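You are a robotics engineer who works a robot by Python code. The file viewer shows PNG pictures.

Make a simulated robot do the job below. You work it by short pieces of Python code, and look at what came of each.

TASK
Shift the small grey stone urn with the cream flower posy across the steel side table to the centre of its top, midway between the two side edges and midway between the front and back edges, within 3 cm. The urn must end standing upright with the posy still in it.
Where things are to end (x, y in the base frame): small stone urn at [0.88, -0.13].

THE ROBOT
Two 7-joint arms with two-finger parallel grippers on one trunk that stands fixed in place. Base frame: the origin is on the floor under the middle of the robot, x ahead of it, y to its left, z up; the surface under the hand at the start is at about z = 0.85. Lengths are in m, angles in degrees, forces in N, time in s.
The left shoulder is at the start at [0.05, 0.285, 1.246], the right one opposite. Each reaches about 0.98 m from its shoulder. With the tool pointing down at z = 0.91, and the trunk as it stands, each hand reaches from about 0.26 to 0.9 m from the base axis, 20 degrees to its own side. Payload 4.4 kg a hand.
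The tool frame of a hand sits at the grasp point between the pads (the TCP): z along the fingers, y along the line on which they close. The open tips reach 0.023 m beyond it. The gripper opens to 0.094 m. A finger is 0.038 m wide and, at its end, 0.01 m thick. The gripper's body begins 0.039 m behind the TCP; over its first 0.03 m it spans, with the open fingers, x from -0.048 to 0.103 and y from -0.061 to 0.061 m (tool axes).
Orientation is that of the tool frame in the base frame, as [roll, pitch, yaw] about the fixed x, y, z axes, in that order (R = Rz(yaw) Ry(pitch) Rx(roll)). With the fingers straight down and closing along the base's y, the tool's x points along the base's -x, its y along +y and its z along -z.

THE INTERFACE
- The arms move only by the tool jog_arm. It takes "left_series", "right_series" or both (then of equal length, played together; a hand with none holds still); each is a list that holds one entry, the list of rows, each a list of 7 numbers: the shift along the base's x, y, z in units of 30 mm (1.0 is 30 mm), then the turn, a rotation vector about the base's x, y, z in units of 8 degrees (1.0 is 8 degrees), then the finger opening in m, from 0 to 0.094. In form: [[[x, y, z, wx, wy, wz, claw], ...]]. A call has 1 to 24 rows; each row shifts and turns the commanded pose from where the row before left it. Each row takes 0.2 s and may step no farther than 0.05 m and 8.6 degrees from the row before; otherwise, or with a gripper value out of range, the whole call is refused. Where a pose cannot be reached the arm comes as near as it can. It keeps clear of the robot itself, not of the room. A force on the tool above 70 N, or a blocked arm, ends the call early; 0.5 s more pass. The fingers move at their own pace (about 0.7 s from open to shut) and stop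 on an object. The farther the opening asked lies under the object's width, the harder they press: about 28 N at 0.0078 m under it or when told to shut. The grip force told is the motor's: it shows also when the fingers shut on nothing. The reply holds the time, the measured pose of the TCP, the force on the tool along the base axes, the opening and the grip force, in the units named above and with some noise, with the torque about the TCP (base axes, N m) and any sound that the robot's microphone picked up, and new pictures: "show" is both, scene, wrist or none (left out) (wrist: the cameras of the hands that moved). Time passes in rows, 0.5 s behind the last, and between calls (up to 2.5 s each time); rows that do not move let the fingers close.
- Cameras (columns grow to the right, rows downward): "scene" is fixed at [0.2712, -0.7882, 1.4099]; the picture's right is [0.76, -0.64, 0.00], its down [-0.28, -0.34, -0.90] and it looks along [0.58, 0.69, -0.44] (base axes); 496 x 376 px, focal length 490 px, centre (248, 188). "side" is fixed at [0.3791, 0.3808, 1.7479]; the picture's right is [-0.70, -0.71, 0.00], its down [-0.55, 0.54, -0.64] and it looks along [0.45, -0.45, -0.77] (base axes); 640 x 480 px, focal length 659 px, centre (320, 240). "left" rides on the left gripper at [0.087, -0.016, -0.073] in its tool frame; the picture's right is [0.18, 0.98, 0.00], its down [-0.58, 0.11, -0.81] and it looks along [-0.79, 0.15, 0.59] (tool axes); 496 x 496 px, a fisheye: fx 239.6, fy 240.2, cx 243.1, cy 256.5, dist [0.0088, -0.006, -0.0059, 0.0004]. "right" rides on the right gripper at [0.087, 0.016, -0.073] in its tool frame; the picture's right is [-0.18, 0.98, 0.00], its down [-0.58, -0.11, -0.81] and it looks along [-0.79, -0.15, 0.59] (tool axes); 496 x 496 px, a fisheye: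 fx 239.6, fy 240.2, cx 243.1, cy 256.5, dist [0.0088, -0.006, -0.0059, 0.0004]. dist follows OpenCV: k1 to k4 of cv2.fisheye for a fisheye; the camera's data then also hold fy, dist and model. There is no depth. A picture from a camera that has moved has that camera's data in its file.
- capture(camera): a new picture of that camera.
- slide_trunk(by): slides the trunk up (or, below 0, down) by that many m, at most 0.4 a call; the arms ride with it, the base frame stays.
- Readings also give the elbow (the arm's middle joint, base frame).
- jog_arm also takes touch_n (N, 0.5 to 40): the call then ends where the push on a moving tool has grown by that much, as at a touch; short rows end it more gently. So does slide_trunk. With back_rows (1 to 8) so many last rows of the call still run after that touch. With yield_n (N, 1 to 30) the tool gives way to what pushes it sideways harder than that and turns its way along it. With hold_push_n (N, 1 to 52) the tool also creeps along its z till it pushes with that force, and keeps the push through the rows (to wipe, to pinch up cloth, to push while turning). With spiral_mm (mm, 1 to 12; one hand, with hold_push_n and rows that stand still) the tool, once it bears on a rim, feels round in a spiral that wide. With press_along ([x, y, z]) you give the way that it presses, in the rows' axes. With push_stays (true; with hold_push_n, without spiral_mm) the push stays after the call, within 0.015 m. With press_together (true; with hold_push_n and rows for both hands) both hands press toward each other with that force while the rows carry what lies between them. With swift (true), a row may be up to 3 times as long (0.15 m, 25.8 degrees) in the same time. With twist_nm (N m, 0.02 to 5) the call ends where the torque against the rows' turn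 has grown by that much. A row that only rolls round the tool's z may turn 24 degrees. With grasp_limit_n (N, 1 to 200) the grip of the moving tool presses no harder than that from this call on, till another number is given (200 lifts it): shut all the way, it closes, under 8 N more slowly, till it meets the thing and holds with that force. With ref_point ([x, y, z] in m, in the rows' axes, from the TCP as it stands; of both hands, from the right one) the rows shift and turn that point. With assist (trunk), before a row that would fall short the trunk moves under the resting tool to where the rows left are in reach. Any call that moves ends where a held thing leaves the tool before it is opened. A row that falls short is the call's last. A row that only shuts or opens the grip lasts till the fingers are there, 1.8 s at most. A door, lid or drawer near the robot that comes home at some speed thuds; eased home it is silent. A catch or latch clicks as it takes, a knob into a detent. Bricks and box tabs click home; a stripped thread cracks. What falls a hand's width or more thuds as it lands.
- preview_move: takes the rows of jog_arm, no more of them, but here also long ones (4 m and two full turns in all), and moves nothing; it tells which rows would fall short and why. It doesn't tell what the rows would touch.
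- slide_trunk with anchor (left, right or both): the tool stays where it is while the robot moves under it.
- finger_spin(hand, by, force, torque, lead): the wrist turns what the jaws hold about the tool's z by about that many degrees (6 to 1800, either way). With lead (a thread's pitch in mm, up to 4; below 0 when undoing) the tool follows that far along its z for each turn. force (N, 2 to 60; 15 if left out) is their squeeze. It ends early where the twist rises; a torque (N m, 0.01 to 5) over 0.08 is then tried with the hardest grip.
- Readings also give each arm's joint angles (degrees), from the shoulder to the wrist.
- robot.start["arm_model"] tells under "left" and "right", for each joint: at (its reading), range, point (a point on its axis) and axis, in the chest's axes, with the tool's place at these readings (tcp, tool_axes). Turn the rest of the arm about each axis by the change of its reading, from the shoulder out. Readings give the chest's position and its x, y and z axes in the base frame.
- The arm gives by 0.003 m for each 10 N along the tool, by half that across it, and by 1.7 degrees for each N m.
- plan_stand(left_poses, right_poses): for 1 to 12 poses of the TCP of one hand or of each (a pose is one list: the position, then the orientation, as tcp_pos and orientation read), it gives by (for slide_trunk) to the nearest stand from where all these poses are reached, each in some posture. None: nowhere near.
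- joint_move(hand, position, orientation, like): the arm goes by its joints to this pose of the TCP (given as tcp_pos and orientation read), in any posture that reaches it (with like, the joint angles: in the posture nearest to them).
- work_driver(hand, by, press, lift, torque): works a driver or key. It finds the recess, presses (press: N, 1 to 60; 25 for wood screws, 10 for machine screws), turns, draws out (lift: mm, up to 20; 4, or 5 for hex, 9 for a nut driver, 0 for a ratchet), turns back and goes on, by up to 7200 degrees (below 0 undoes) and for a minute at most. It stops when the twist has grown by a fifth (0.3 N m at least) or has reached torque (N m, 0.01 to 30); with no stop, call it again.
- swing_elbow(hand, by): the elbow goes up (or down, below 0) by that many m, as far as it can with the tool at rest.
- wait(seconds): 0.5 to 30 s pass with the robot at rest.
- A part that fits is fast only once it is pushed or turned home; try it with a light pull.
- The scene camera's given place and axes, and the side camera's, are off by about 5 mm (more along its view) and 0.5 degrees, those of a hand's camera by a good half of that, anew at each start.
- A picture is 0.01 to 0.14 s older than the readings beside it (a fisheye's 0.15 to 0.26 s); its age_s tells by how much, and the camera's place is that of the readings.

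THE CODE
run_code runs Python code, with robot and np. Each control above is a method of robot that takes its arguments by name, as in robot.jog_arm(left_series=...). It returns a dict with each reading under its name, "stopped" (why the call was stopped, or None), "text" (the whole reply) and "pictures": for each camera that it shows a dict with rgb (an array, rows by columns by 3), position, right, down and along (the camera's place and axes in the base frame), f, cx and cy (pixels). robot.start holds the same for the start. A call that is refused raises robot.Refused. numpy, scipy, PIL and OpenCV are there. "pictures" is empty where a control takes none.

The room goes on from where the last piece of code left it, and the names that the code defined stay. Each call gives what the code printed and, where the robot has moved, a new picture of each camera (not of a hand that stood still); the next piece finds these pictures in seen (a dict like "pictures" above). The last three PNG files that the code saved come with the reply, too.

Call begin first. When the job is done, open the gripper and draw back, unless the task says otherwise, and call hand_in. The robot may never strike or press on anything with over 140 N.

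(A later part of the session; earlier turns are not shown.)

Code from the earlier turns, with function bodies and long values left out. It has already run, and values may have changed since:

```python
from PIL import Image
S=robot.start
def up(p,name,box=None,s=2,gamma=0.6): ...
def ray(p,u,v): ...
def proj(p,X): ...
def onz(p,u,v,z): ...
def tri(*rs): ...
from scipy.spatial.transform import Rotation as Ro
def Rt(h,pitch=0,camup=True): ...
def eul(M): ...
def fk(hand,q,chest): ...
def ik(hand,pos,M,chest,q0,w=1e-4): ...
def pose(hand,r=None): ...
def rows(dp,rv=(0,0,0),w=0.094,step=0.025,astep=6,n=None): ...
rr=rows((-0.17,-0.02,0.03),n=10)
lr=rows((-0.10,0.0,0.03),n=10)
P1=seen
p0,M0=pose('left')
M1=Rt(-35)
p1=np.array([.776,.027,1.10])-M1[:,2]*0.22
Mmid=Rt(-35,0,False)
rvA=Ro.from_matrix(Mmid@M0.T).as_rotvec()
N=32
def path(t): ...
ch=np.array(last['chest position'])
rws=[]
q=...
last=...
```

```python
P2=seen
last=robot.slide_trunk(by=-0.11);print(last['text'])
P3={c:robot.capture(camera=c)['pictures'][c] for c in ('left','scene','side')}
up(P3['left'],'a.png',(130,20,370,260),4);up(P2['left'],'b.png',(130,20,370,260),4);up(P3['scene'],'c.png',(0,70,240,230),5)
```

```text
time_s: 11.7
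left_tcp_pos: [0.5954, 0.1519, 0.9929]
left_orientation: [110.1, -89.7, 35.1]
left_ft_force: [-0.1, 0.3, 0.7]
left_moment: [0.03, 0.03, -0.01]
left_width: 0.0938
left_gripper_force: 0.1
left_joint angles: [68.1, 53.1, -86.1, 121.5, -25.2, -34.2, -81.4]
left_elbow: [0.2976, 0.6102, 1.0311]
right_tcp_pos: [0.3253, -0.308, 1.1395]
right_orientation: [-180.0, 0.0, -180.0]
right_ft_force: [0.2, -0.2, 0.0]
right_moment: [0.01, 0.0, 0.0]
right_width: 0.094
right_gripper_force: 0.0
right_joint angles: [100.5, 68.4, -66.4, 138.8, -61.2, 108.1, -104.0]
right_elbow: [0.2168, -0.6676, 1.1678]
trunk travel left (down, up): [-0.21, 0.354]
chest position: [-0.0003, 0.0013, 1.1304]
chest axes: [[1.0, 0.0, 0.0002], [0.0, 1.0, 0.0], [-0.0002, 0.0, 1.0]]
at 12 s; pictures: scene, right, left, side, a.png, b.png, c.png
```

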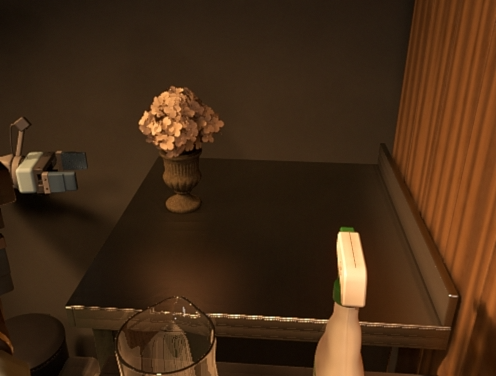

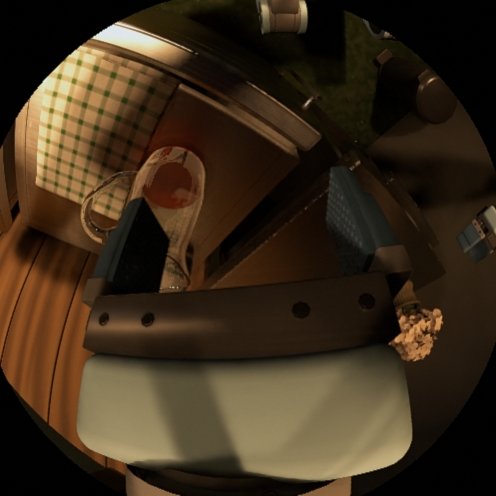

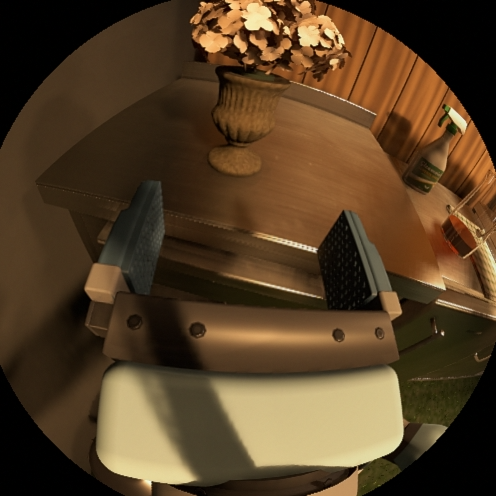

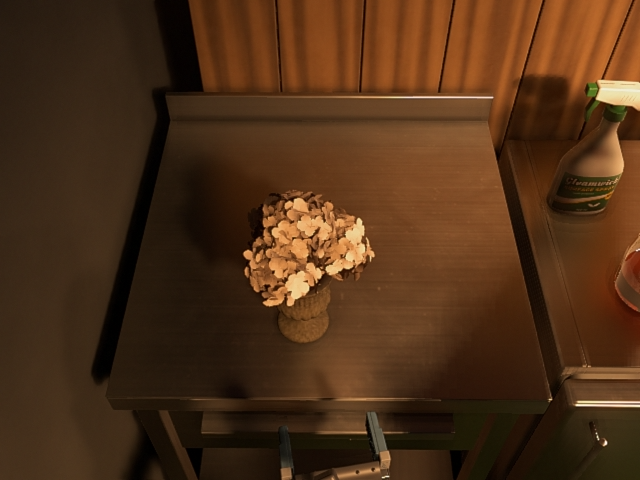

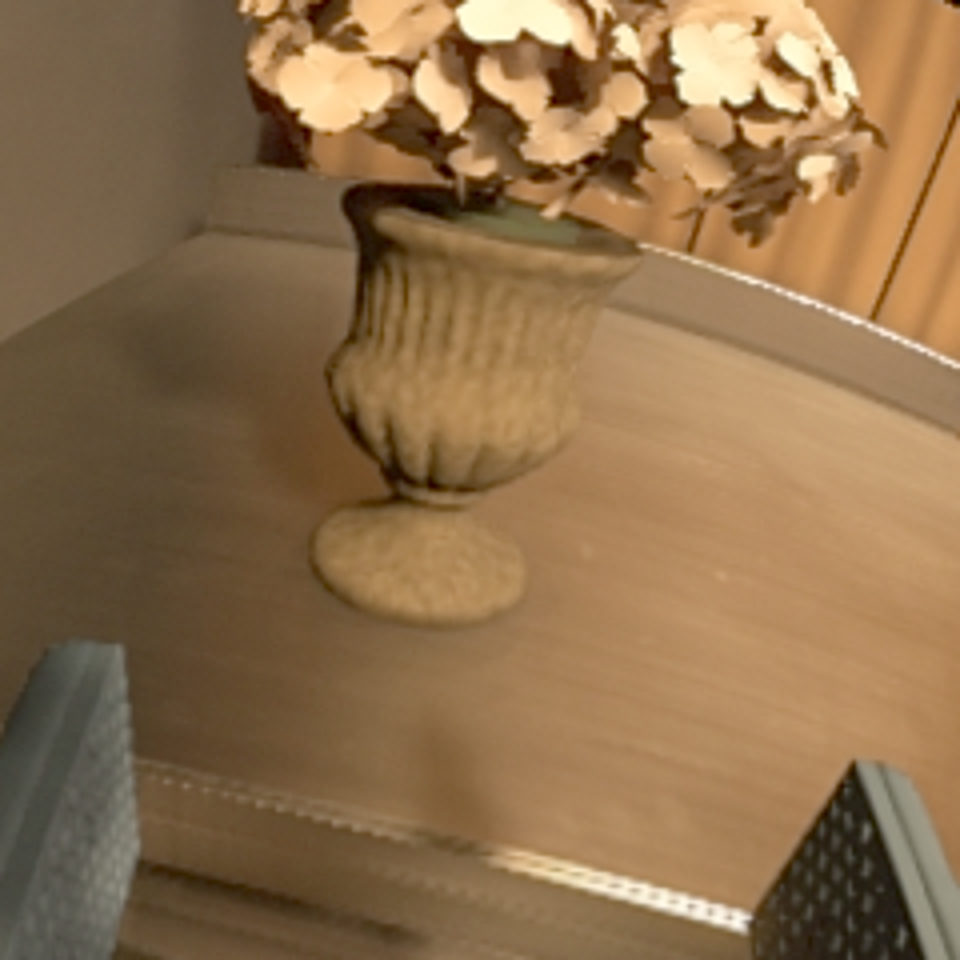

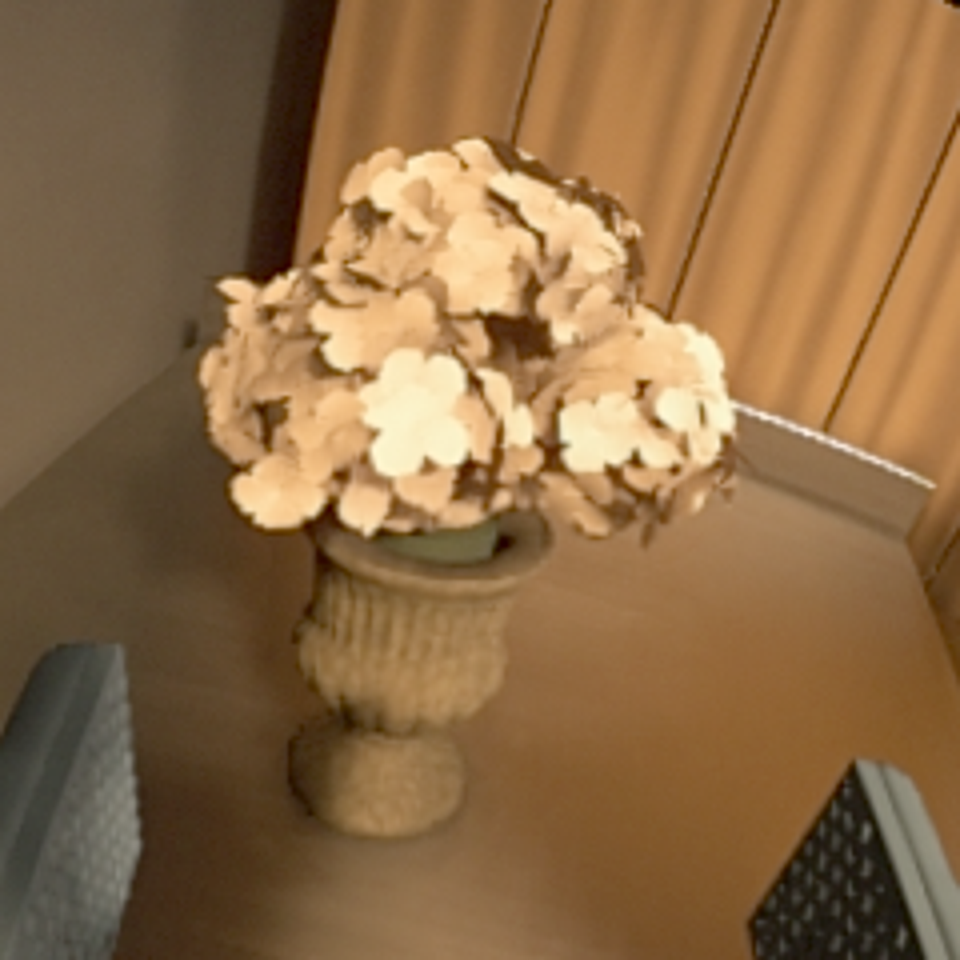

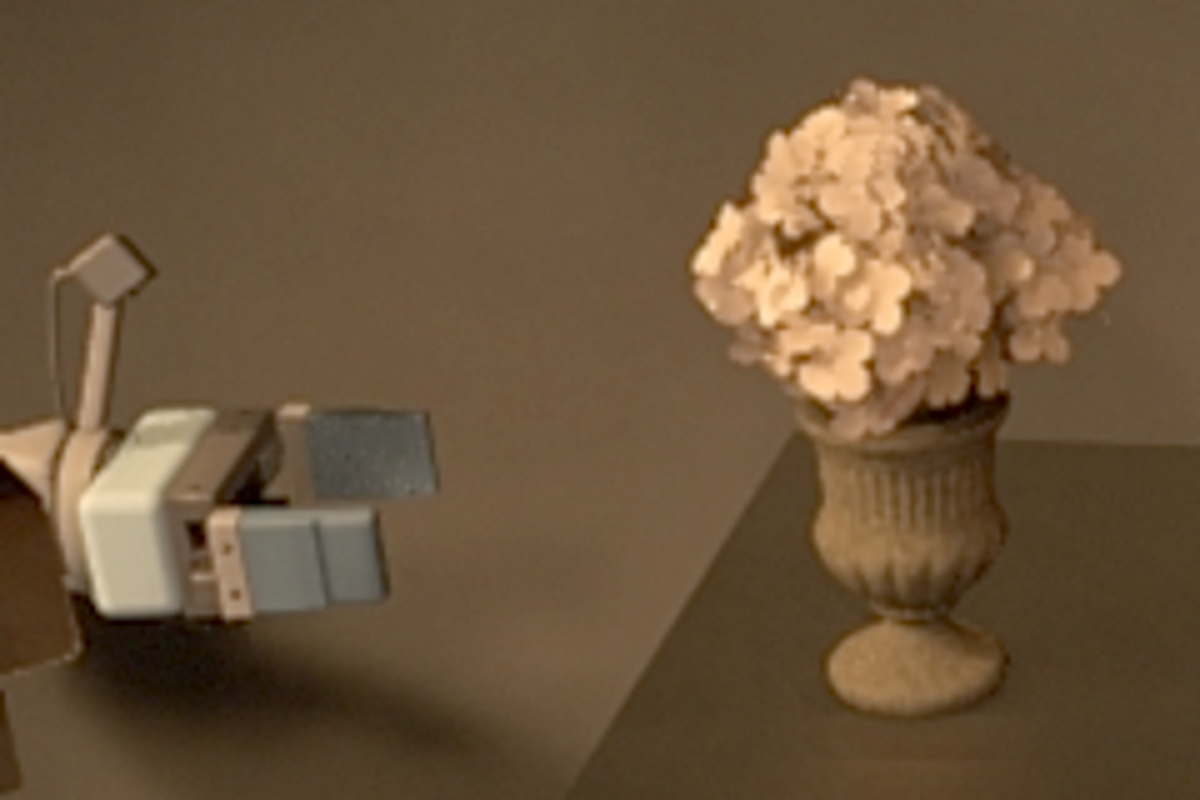

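```python
def A3(u,v): return ray(P3['left'],130+(u+.5)/4-.5,20+(v+.5)/4-.5)
def A2(u,v): return ray(P2['left'],130+(u+.5)/4-.5,20+(v+.5)/4-.5)
def SC(u,v): return ray(P3['scene'],(u+.5)/5-.5,70+(v+.5)/5-.5)
def SD(u,v): return ray(P3['side'],(u+.5)/2-.5,(v+.5)/2-.5)
def mid(a,b):
    d=a[1]+b[1];return (a[0],d/np.linalg.norm(d)),np.arccos(a[1]@b[1])/2
for nm,prs in dict(foot=[(A3(310,550),A3(527,575)),(A2(289,765),A2(466,785)),(SC(826,668),SC(1008,660)),(SD(556,645),SD(658,645))],
  bulge=[(A3(327,372),A3(580,420)),(A2(297,640),A2(505,675)),(SC(812,535),SC(1006,528))],
  waist=[(A3(357,300),A3(592,340)),(SC(820,482),SC(995,478))],
  rim=[(A3(343,200),A3(642,255)),(A2(313,525),A2(552,545)),(SC(797,410),SC(1010,408))]).items():
    ms=[mid(*p) for p in prs];X,e=tri(*[m[0] for m in ms])
    print(nm,X,e,[round(2*np.linalg.norm(X-m[0][0])*np.sin(m[1]),4) for m in ms])
U=np.array([.776,.027,0])
for nm,rs in dict(white=[A3(520,10),A2(415,425),SD(597,572),SC(715,250)],lowleft=[A3(332,88),A2(278,495),SD(548,595)],rightw=[A3(712,65),A2(597,435),SD(677,530)],mid=[A3(515,80),A2(425,490)],mid2=[A3(440,95),A2(365,505)],mid3=[A3(620,95),A2(520,462)]).items():
    X,e=tri(*rs);d=X-U
    print(nm,X,e,'r',np.hypot(*d[:2]).round(3),'approach heading',np.degrees(np.arctan2(-d[1],-d[0])).round())
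up(P3['side'],'a.png',(230,180,390,350),6)
p,M=pose('left')
print(p,M)
for nm,(u,v) in dict(camfront=(157,272),camtop=(112,233),cambot=(115,303),camback=(68,268)).items():
    o,d=SC(u,v); y=-0.016
    t=(y-(o-p)@M[:,1])/(d@M[:,1]);print(nm,M.T@(o+t*d-p))
print(proj(P3['scene'],P3['left']['position'])*5-[0,350])
```

```text
foot [0.7728 0.0249 0.9113] [0.0041, 0.0012, 0.0017, 0.0026] [np.float64(0.0746), np.float64(0.0744), np.float64(0.0786), np.float64(0.0759)]
bulge [0.7717 0.0251 0.9743] [0.0031, 0.0014, 0.0022] [np.float64(0.0785), np.float64(0.0783), np.float64(0.0816)]
waist [0.7719 0.024  0.9988] [0.0019, 0.0019] [np.float64(0.0699), np.float64(0.0728)]
rim [0.7716 0.0234 1.03  ] [0.0022, 0.0019, 0.0028] [np.float64(0.0851), np.float64(0.0804), np.float64(0.0873)]
white [0.7238 0.0726 1.0963] [0.0061, 0.0, 0.0053, 0.0051] r 0.069 approach heading -41.0
lowleft [0.7554 0.0905 1.0644] [0.0007, 0.0009, 0.0008] r 0.067 approach heading -72.0
rightw [0.7217 0.0111 1.0903] [0.0009, 0.0008, 0.0012] r 0.057 approach heading 16.0
mid [0.7286 0.0623 1.0738] [0.0003, 0.0003] r 0.059 approach heading -37.0
mid2 [0.7367 0.0748 1.067 ] [0.0003, 0.0003] r 0.062 approach heading -51.0
mid3 [0.7341 0.026  1.0756] [0.0002, 0.0002] r 0.042 approach heading 1.0
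[0.5954 0.1519 0.9929] [[ 0.0043 -0.5707  0.8211]
 [ 0.003  -0.8211 -0.5707]
 [ 1.      0.0049 -0.0018]]
camfront [ 0.1012 -0.016  -0.0752]
camtop [ 0.1178 -0.016  -0.0895]
cambot [ 0.0888 -0.016  -0.0939]
camback [ 0.1039 -0.016  -0.1091]
[167.1226 303.7806]
at 12 s; pictures: a.png
```

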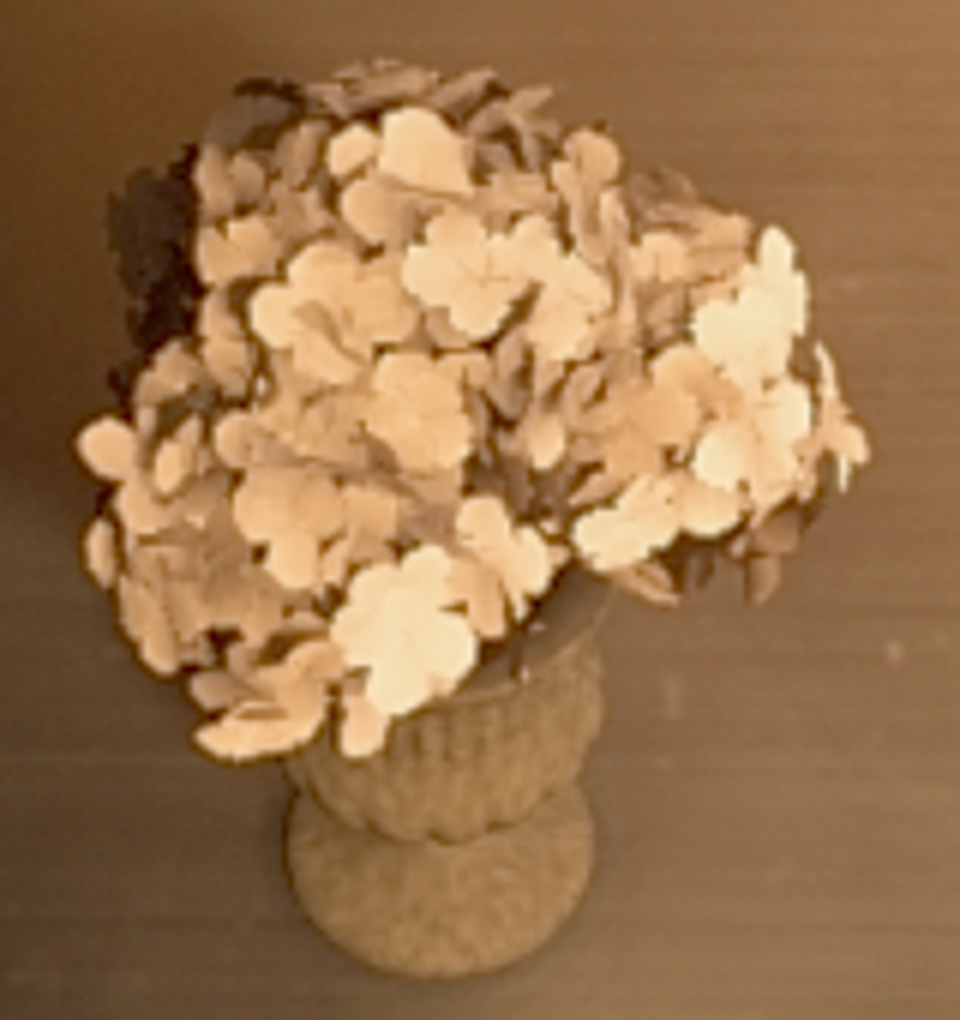

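```python
def goto(p1,M1,w=0.094,step=0.015,astep=4,hold=0,**kw):
    global last
    p,M=pose('left')
    rv=np.degrees(Ro.from_matrix(M1@M.T).as_rotvec())
    r=rows(np.array(p1)-p,rv,w,step,astep)+[[0,0,0,0,0,0,w]]*hold
    last=robot.jog_arm(left_series=[r],**kw)
    rep()
def rep():
    p,M=pose('left')
    print('stop',last['stopped'],'p',p,'z',M[:,2],'x',M[:,0],'F',last['left_ft_force'],'M',last['left_moment'],'w',last['left_width'],last['left_gripper_force'],'elbow',last['left_elbow'],last['left_joint angles'])
    for l in last['text'].split('\n'):
        if 'sound' in l or 'heard' in l or 'short' in l: print(l)
U=np.array([.772,.024,.98]);H=-18;MG=Rt(H);dv=MG[:,2]
p,M=pose('left')
pv=rows(U-dv*.11-p,np.degrees(Ro.from_matrix(MG@M.T).as_rotvec()),n=4)+rows(dv*.104,n=4)+rows((0,0,.02),n=1)+rows((.108,-.154,0),n=6)+rows((0,0,-.025),n=1)
print(robot.preview_move(left_series=[pv])['text'])
goto(U-dv*.11,MG)
```

```text
every row is in reach
stop None p [0.6659 0.0584 0.9781] z [ 0.9494 -0.314   0.0017] x [-0.0026 -0.0024  1.    ] F [-0.2, 0.9, 0.3] M [0.04, -0.02, 0.02] w 0.0938 0.1 elbow [0.3949, 0.4914, 0.9978] [68.5, 32.0, -86.1, 107.5, -20.8, -56.9, -88.1]
at 14 s; pictures: scene, left, side
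```

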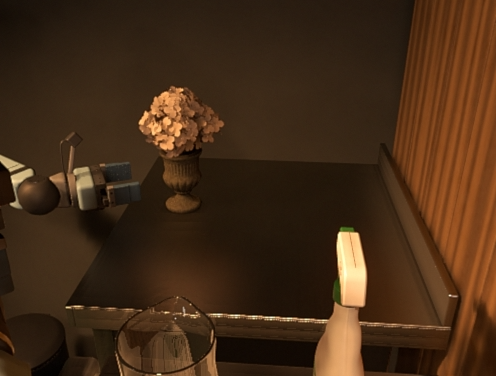

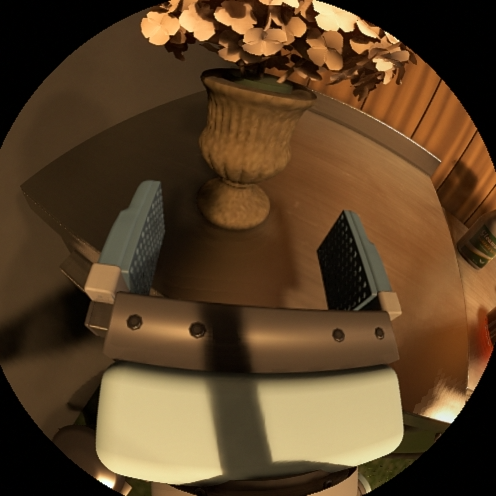

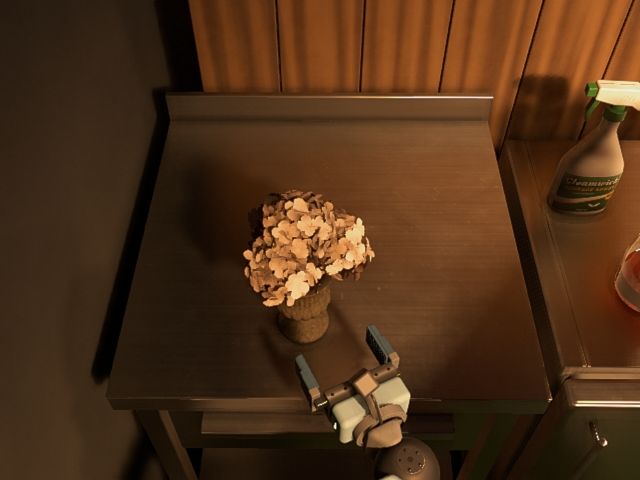

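```python
from PIL import ImageDraw
def overlay(pc,name,U,box=None,s=3,dz=0):
    im=(255*(pc['rgb']/255.)**0.6).astype(np.uint8)
    box=box or (0,0,im.shape[1],im.shape[0])
    I=Image.fromarray(im).crop(box);I=I.resize((I.width*s,I.height*s),Image.BICUBIC);D=ImageDraw.Draw(I)
    def pt(X,c,r=1):
        u=(proj(pc,X)-box[:2]+.5)*s;D.ellipse([u[0]-r,u[1]-r,u[0]+r,u[1]+r],fill=c)
    for z,r in ((0.908,.0372),(0.972,.039),(1.03,.0425)):
        for a in np.arange(0,360,8): pt([U[0]+r*np.cos(np.radians(a)),U[1]+r*np.sin(np.radians(a)),z+dz],(0,255,255))
    p,M=pose('left');w=last['left_width']/2
    for y in (-w,w):
        for x in (-.019,.019): pt(p+M@[x,y,.023],(255,0,0),2)
    I.save(name)
P4=seen
overlay(P4['left'],'a.png',U,(100,0,420,320),3);overlay(P4['side'],'b.png',U,(230,230,430,430),5);overlay(P4['scene'],'c.png',U,(20,80,240,230),5)
```

```text
at 14 s; pictures: a.png, b.png, c.png
```

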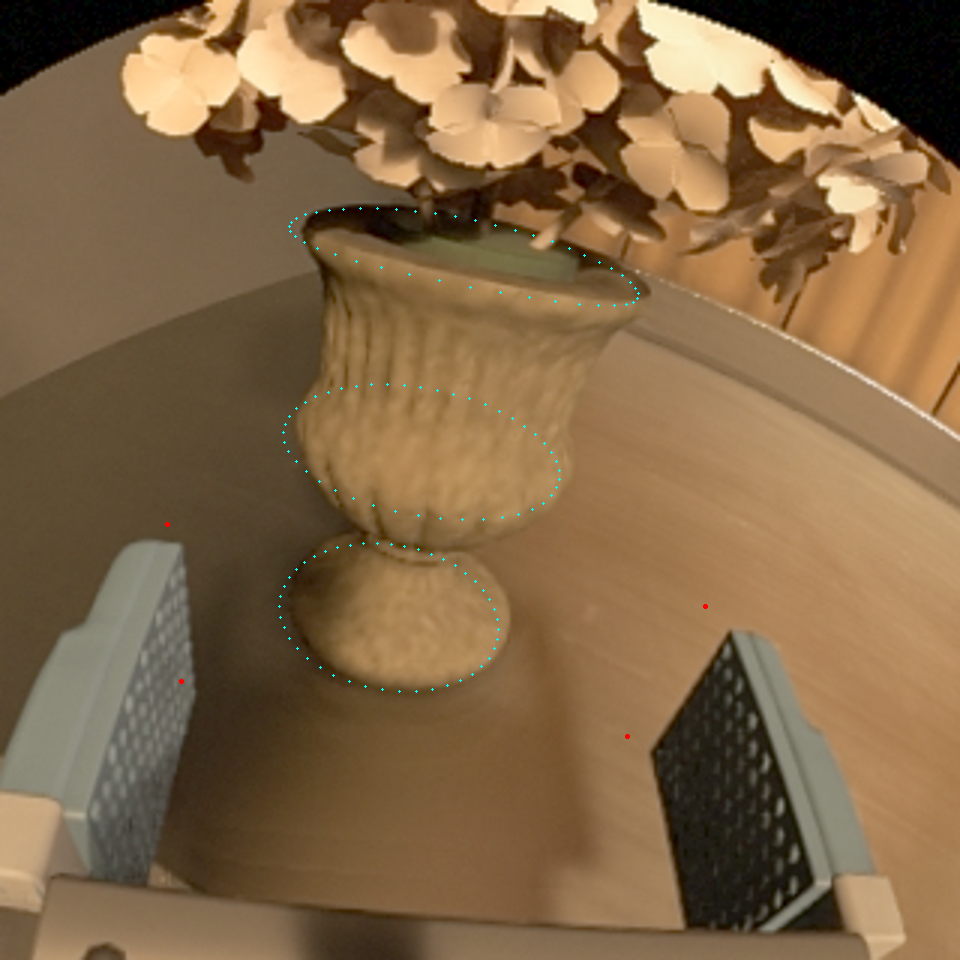

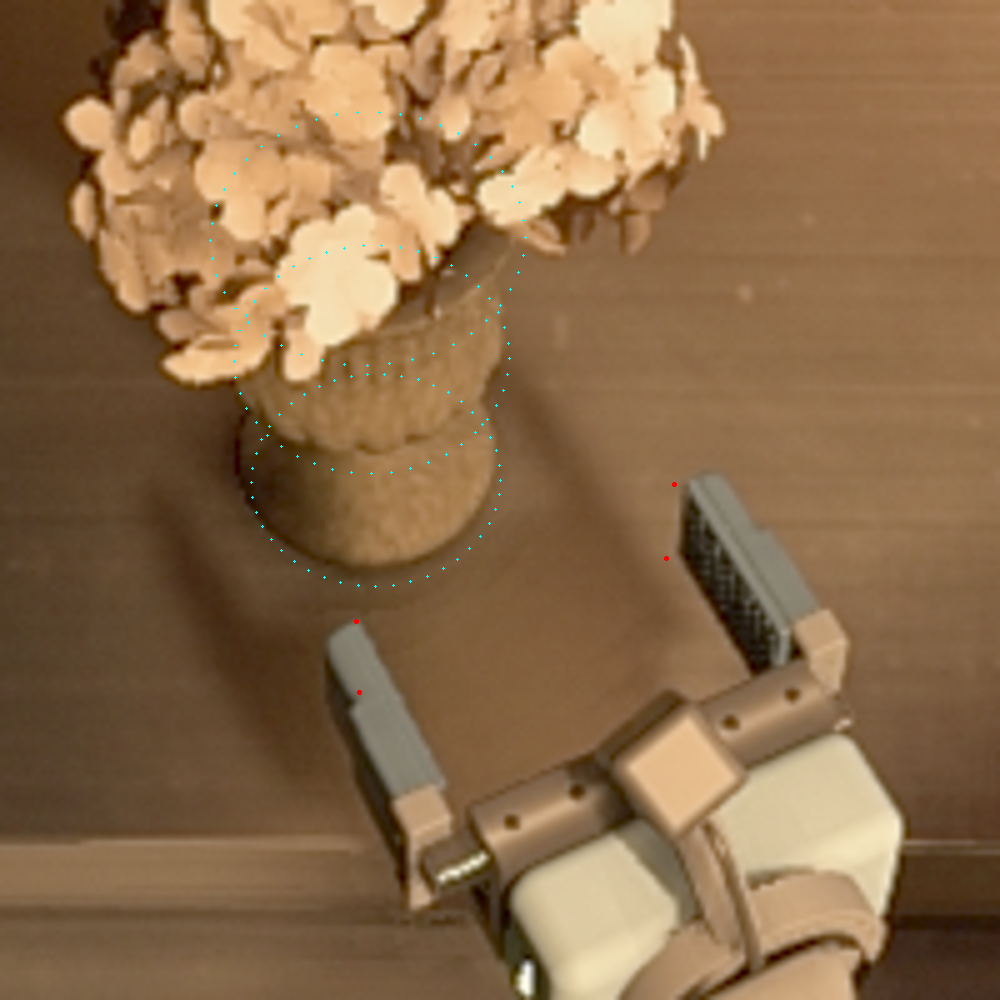

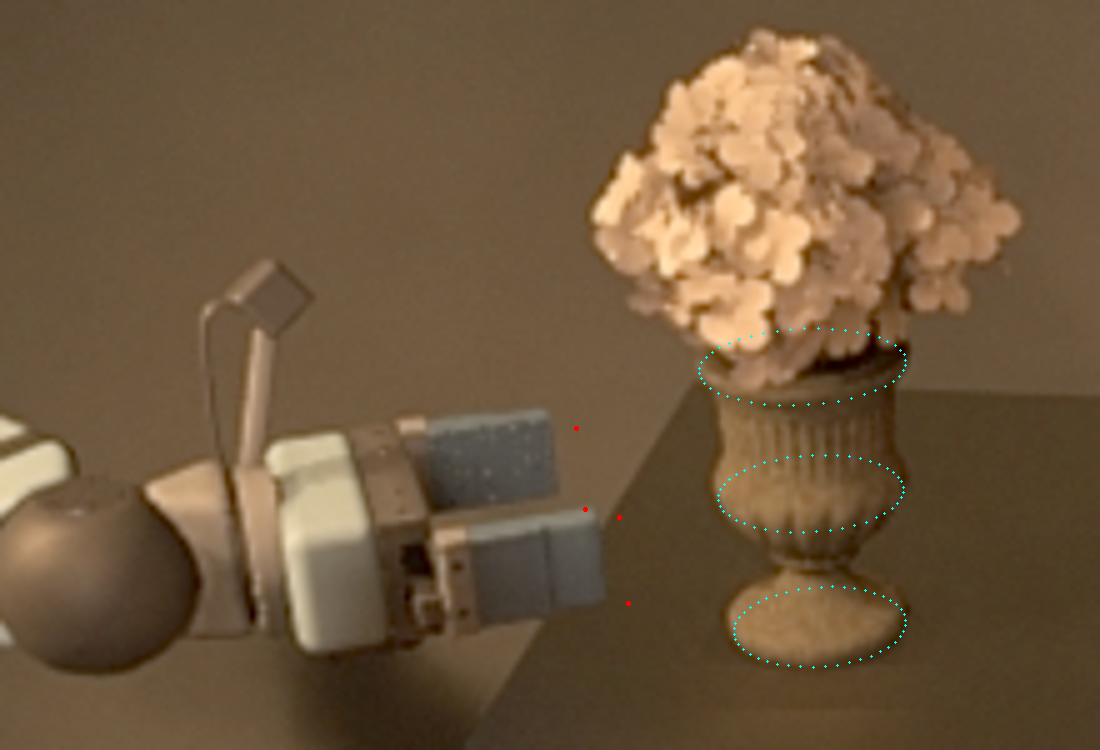

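```python
U=np.array([.7725,.024,.98])
goto(U-dv*.04,MG,step=0.008,touch_n=4)
P5={c:robot.capture(camera=c)['pictures'][c] for c in ('left','scene','side')}
overlay(P5['left'],'a.png',U,(80,0,440,360),3);overlay(P5['side'],'b.png',U,(230,200,430,400),5);overlay(P5['scene'],'c.png',U,(40,80,240,230),5)
```

```text
stop None p [0.7375 0.037  0.9783] z [ 0.9521 -0.3057  0.0028] x [-0.004  -0.0034  1.    ] F [0.8, 0.0, 0.8] M [0.01, 0.04, -0.03] w 0.0938 0.1 elbow [0.4168, 0.4476, 1.0038] [71.1, 25.7, -85.7, 94.1, -19.7, -50.4, -86.5]
at 17 s; pictures: scene, left, side, a.png, b.png, c.png
```

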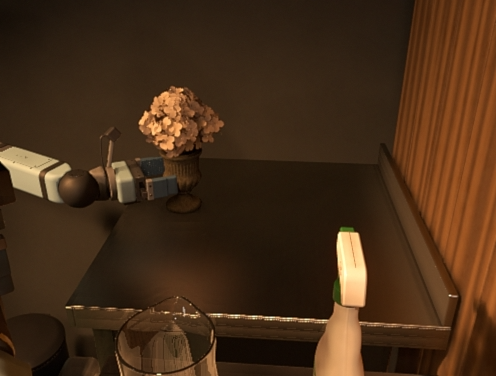

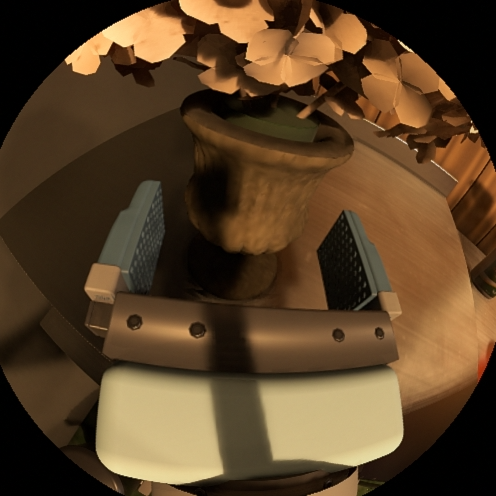

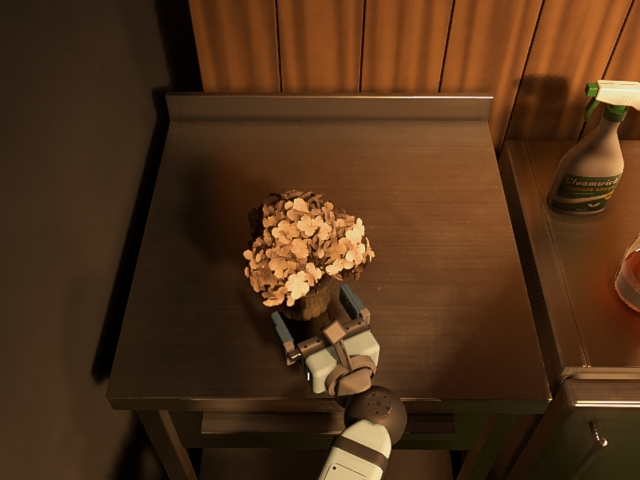

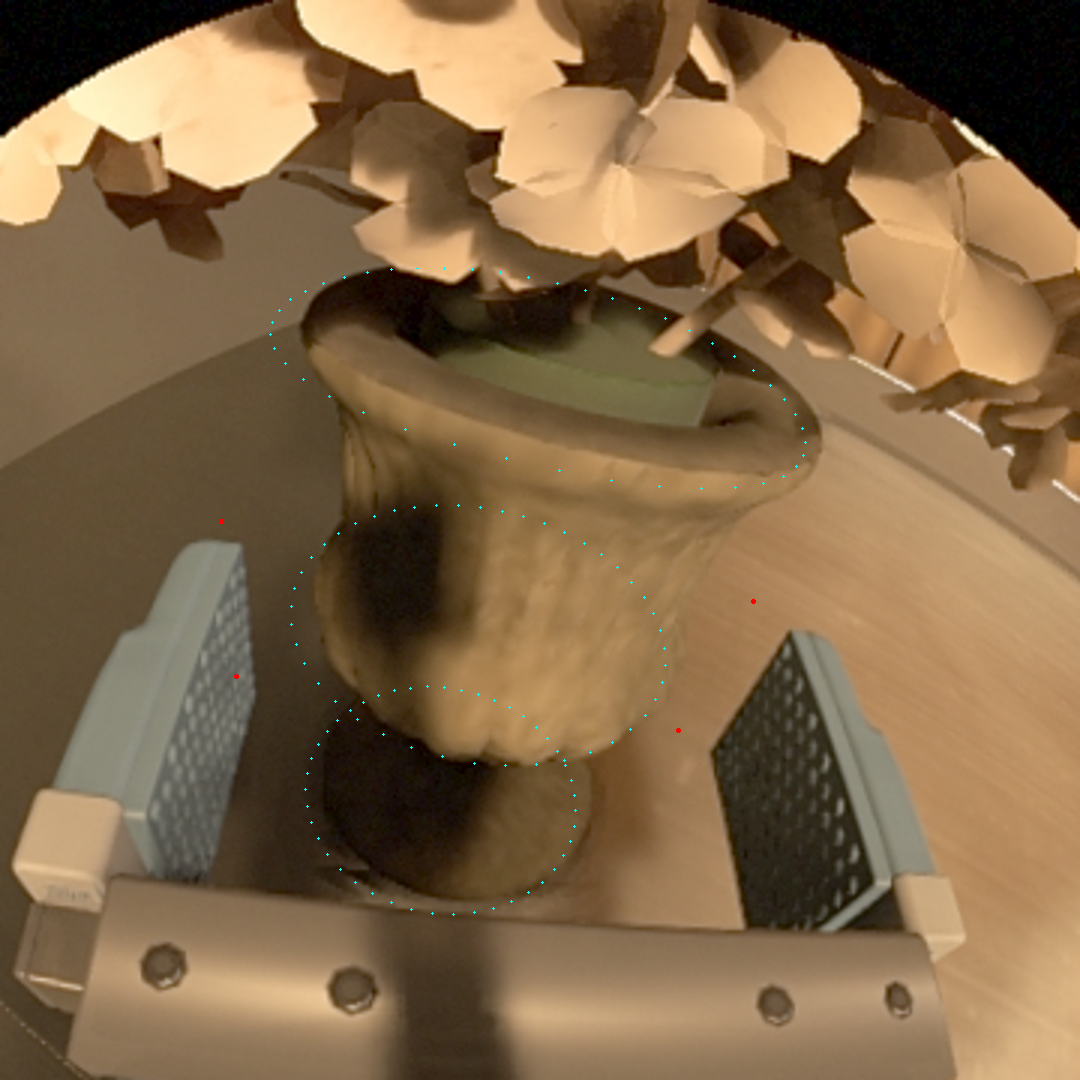

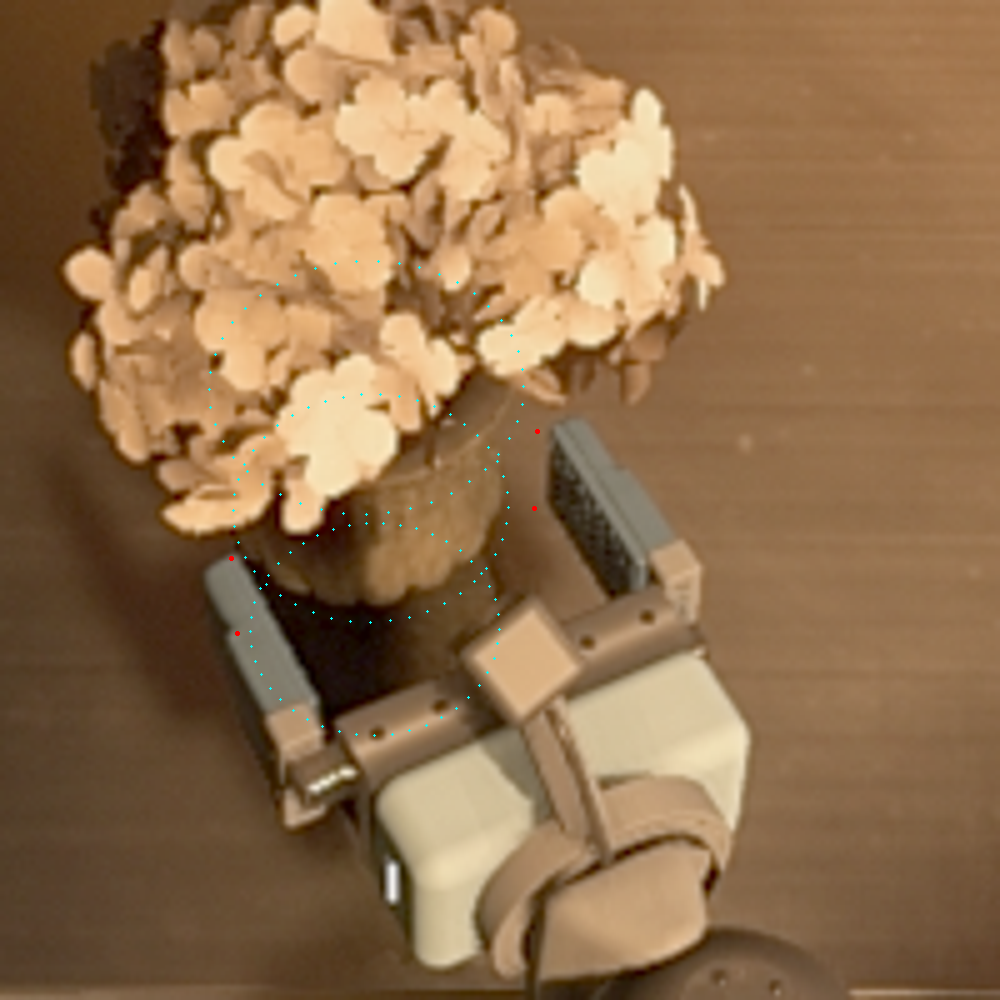

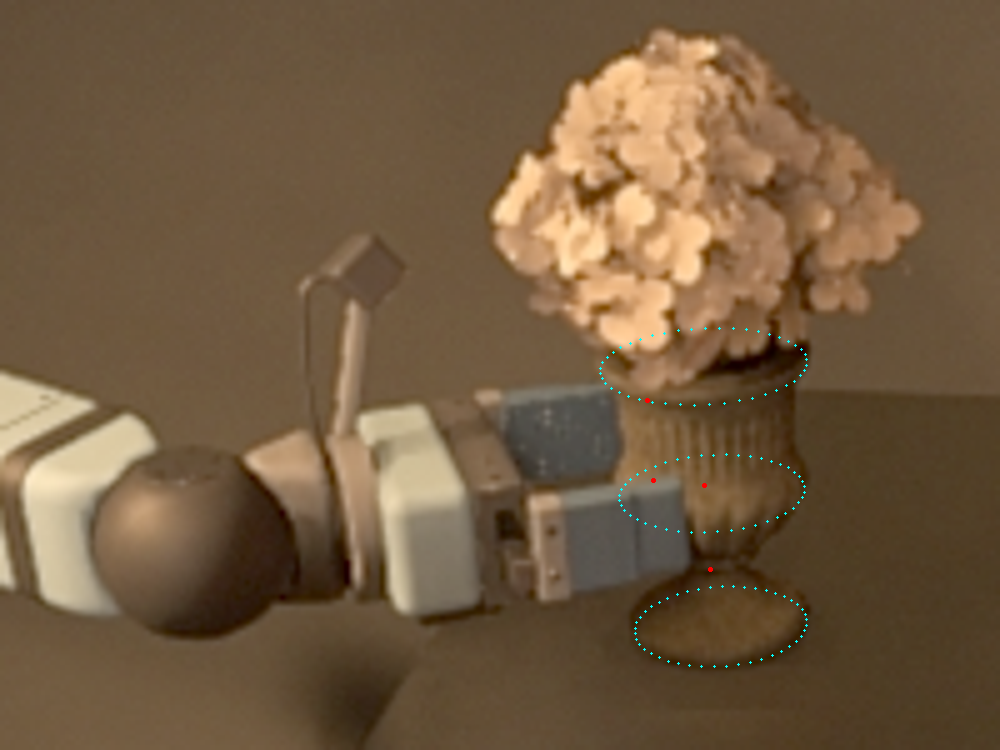

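```python
p,M=pose('left')
last=robot.jog_arm(left_series=[rows(dv*.033,step=0.004)],touch_n=3);rep()
P6={c:robot.capture(camera=c)['pictures'][c] for c in ('left','scene','side')}
overlay(P6['left'],'a.png',U,(60,0,460,380),3);overlay(P6['side'],'b.png',U,(230,200,430,400),5);overlay(P6['scene'],'c.png',U,(40,80,240,230),5)
```

```text
stop None p [0.7672 0.0272 0.9803] z [ 0.9532 -0.3024  0.0032] x [-0.0043 -0.003   1.    ] F [-1.0, -0.2, 0.2] M [0.01, 0.0, 0.03] w 0.0938 0.0 elbow [0.4253, 0.427, 1.0069] [71.8, 22.7, -85.3, 87.8, -19.7, -47.1, -85.9]
at 19 s; pictures: scene, left, side, a.png, b.png, c.png
```

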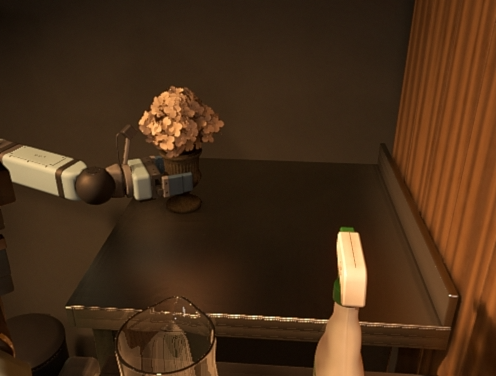

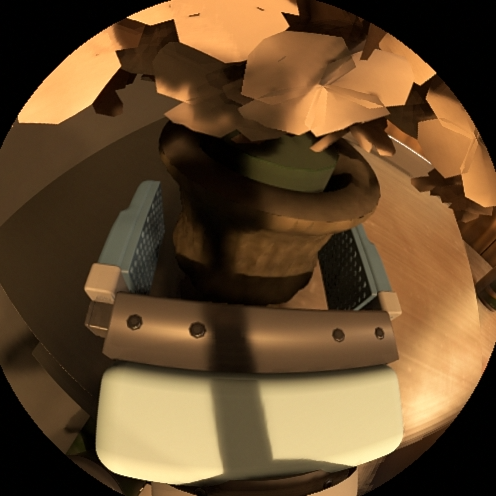

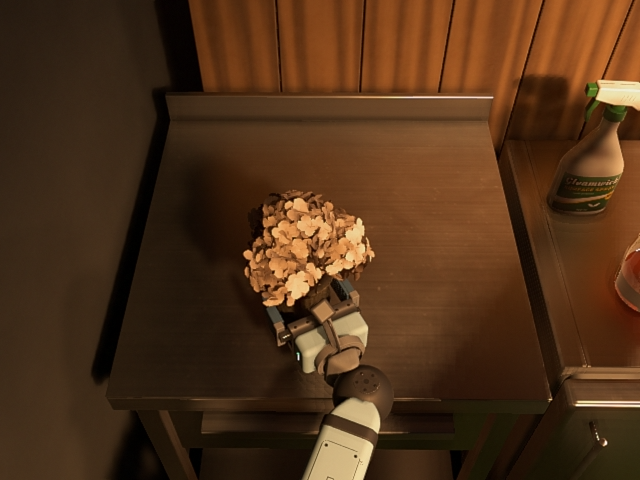

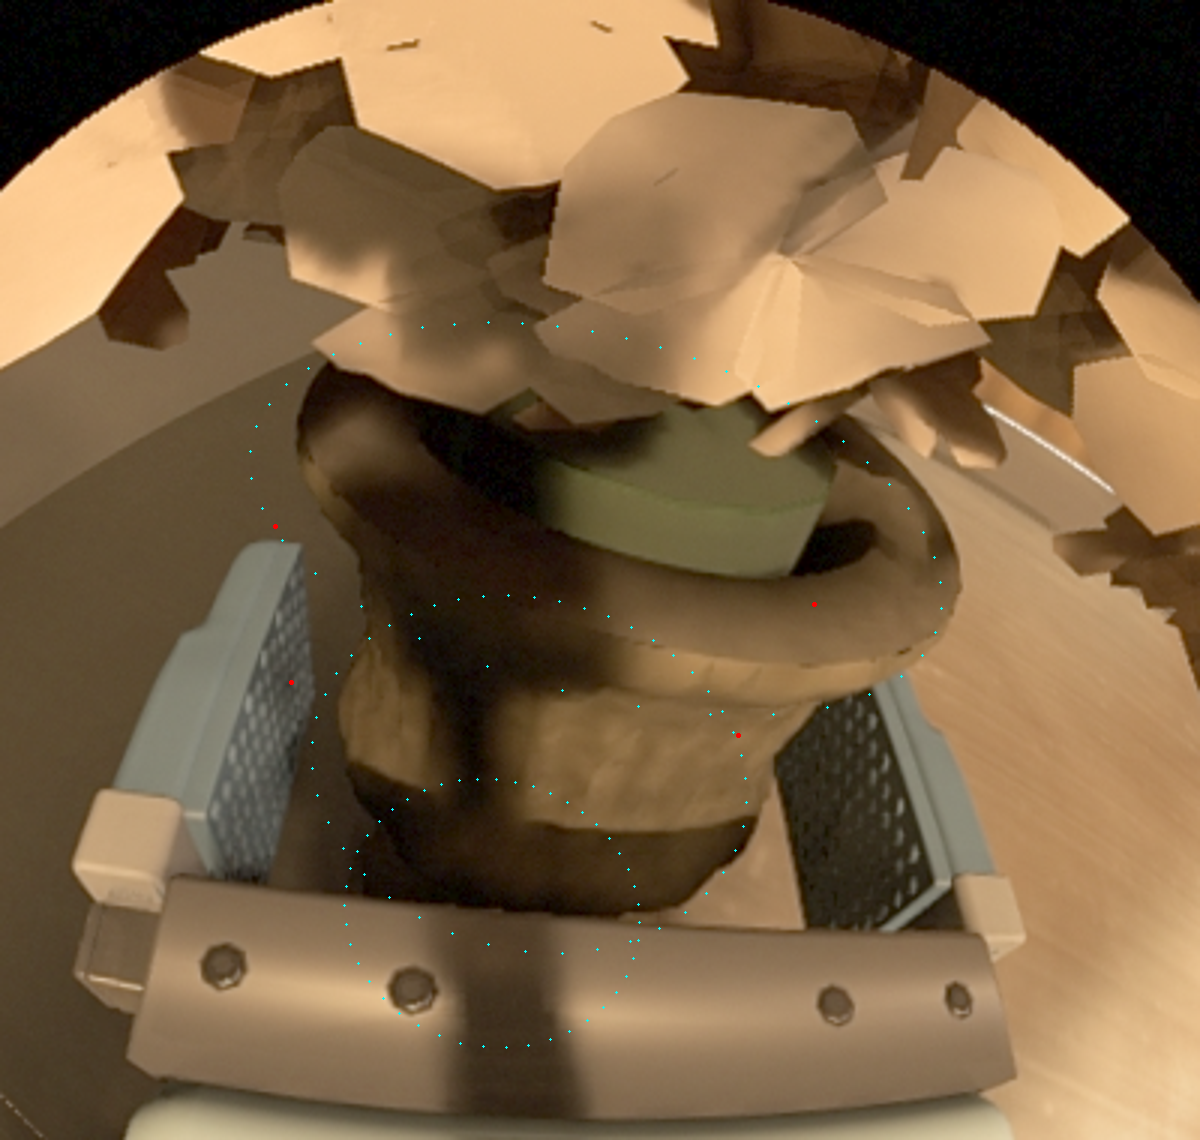

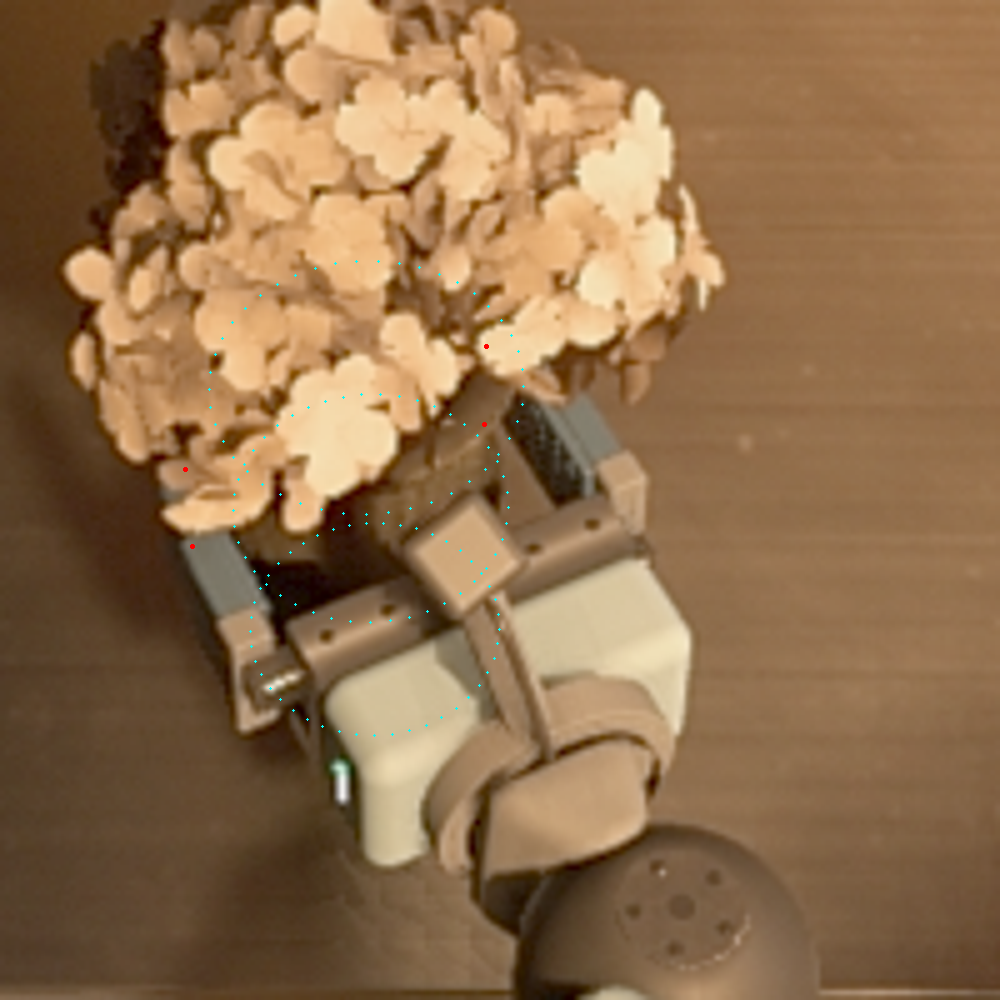

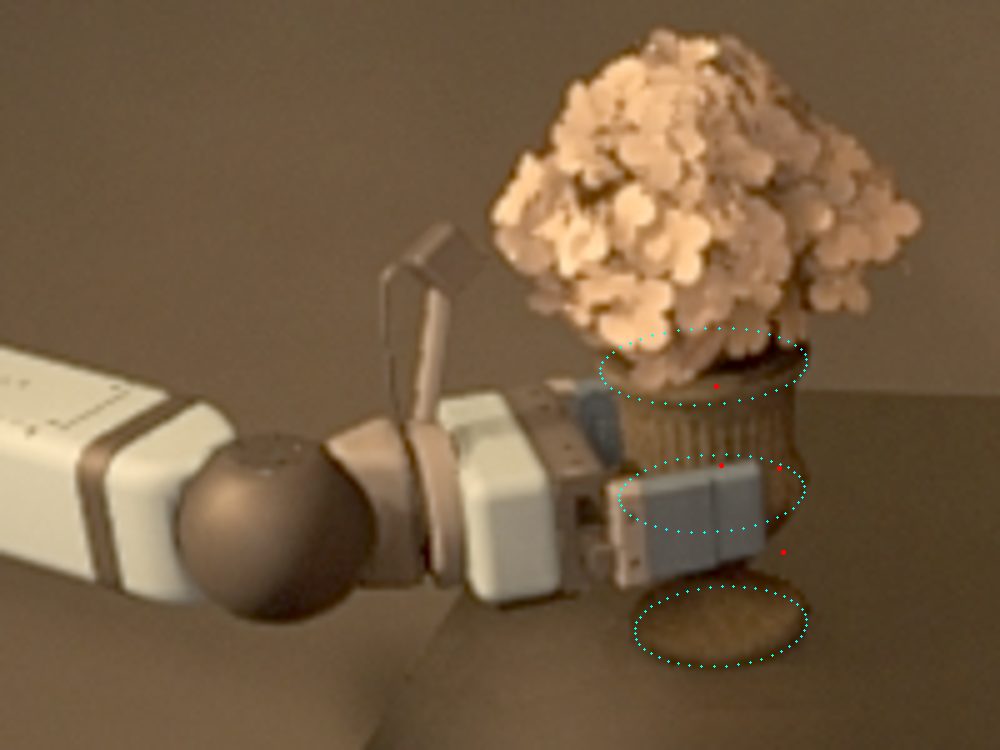

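```python
last=robot.jog_arm(left_series=[rows(dv*.006+[0,0,-0.001],step=0.002)],touch_n=3);rep()
last=robot.wait(seconds=1);rep();F0=np.array(last['left_ft_force'])
if not last['stopped']:
    last=robot.jog_arm(left_series=[[[0,0,0,0,0,0,w] for w in (0.088,0.084,0.080,0.076,0.072,0.066,0.06,0.06,0.06,0.06)]]);rep()
P7={c:robot.capture(camera=c)['pictures'][c] for c in ('left','scene','side')}
overlay(P7['left'],'a.png',U,(60,0,460,380),3);overlay(P7['side'],'b.png',U,(230,200,430,400),5);overlay(P7['scene'],'c.png',U,(40,80,240,230),5)
```

```text
stop None p [0.771  0.0243 0.9798] z [ 0.9511 -0.309   0.0028] x [-0.004  -0.0034  1.    ] F [0.6, -0.3, -0.6] M [0.0, 0.04, 0.0] w 0.0938 0.0 elbow [0.4294, 0.4256, 1.0061] [71.9, 22.2, -85.2, 86.6, -19.8, -46.5, -85.8]
stop None p [0.7724 0.0246 0.9784] z [ 0.9516 -0.3074  0.0038] x [-0.0054 -0.0044  1.    ] F [-0.7, -0.1, -0.1] M [-0.01, -0.03, -0.02] w 0.0938 0.0 elbow [0.4294, 0.4256, 1.0061] [71.8, 22.1, -85.2, 86.6, -19.9, -46.4, -85.7]
stop None p [0.7723 0.0244 0.9785] z [ 0.9516 -0.3074  0.002 ] x [-0.0028 -0.0021  1.    ] F [-1.1, -2.1, -0.5] M [-0.02, -0.03, -0.04] w 0.0842 27.6 elbow [0.4294, 0.4256, 1.0061] [71.8, 22.2, -85.2, 86.6, -20.0, -46.3, -85.7]
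at 24 s; pictures: scene, left, side, a.png, b.png, c.png
```

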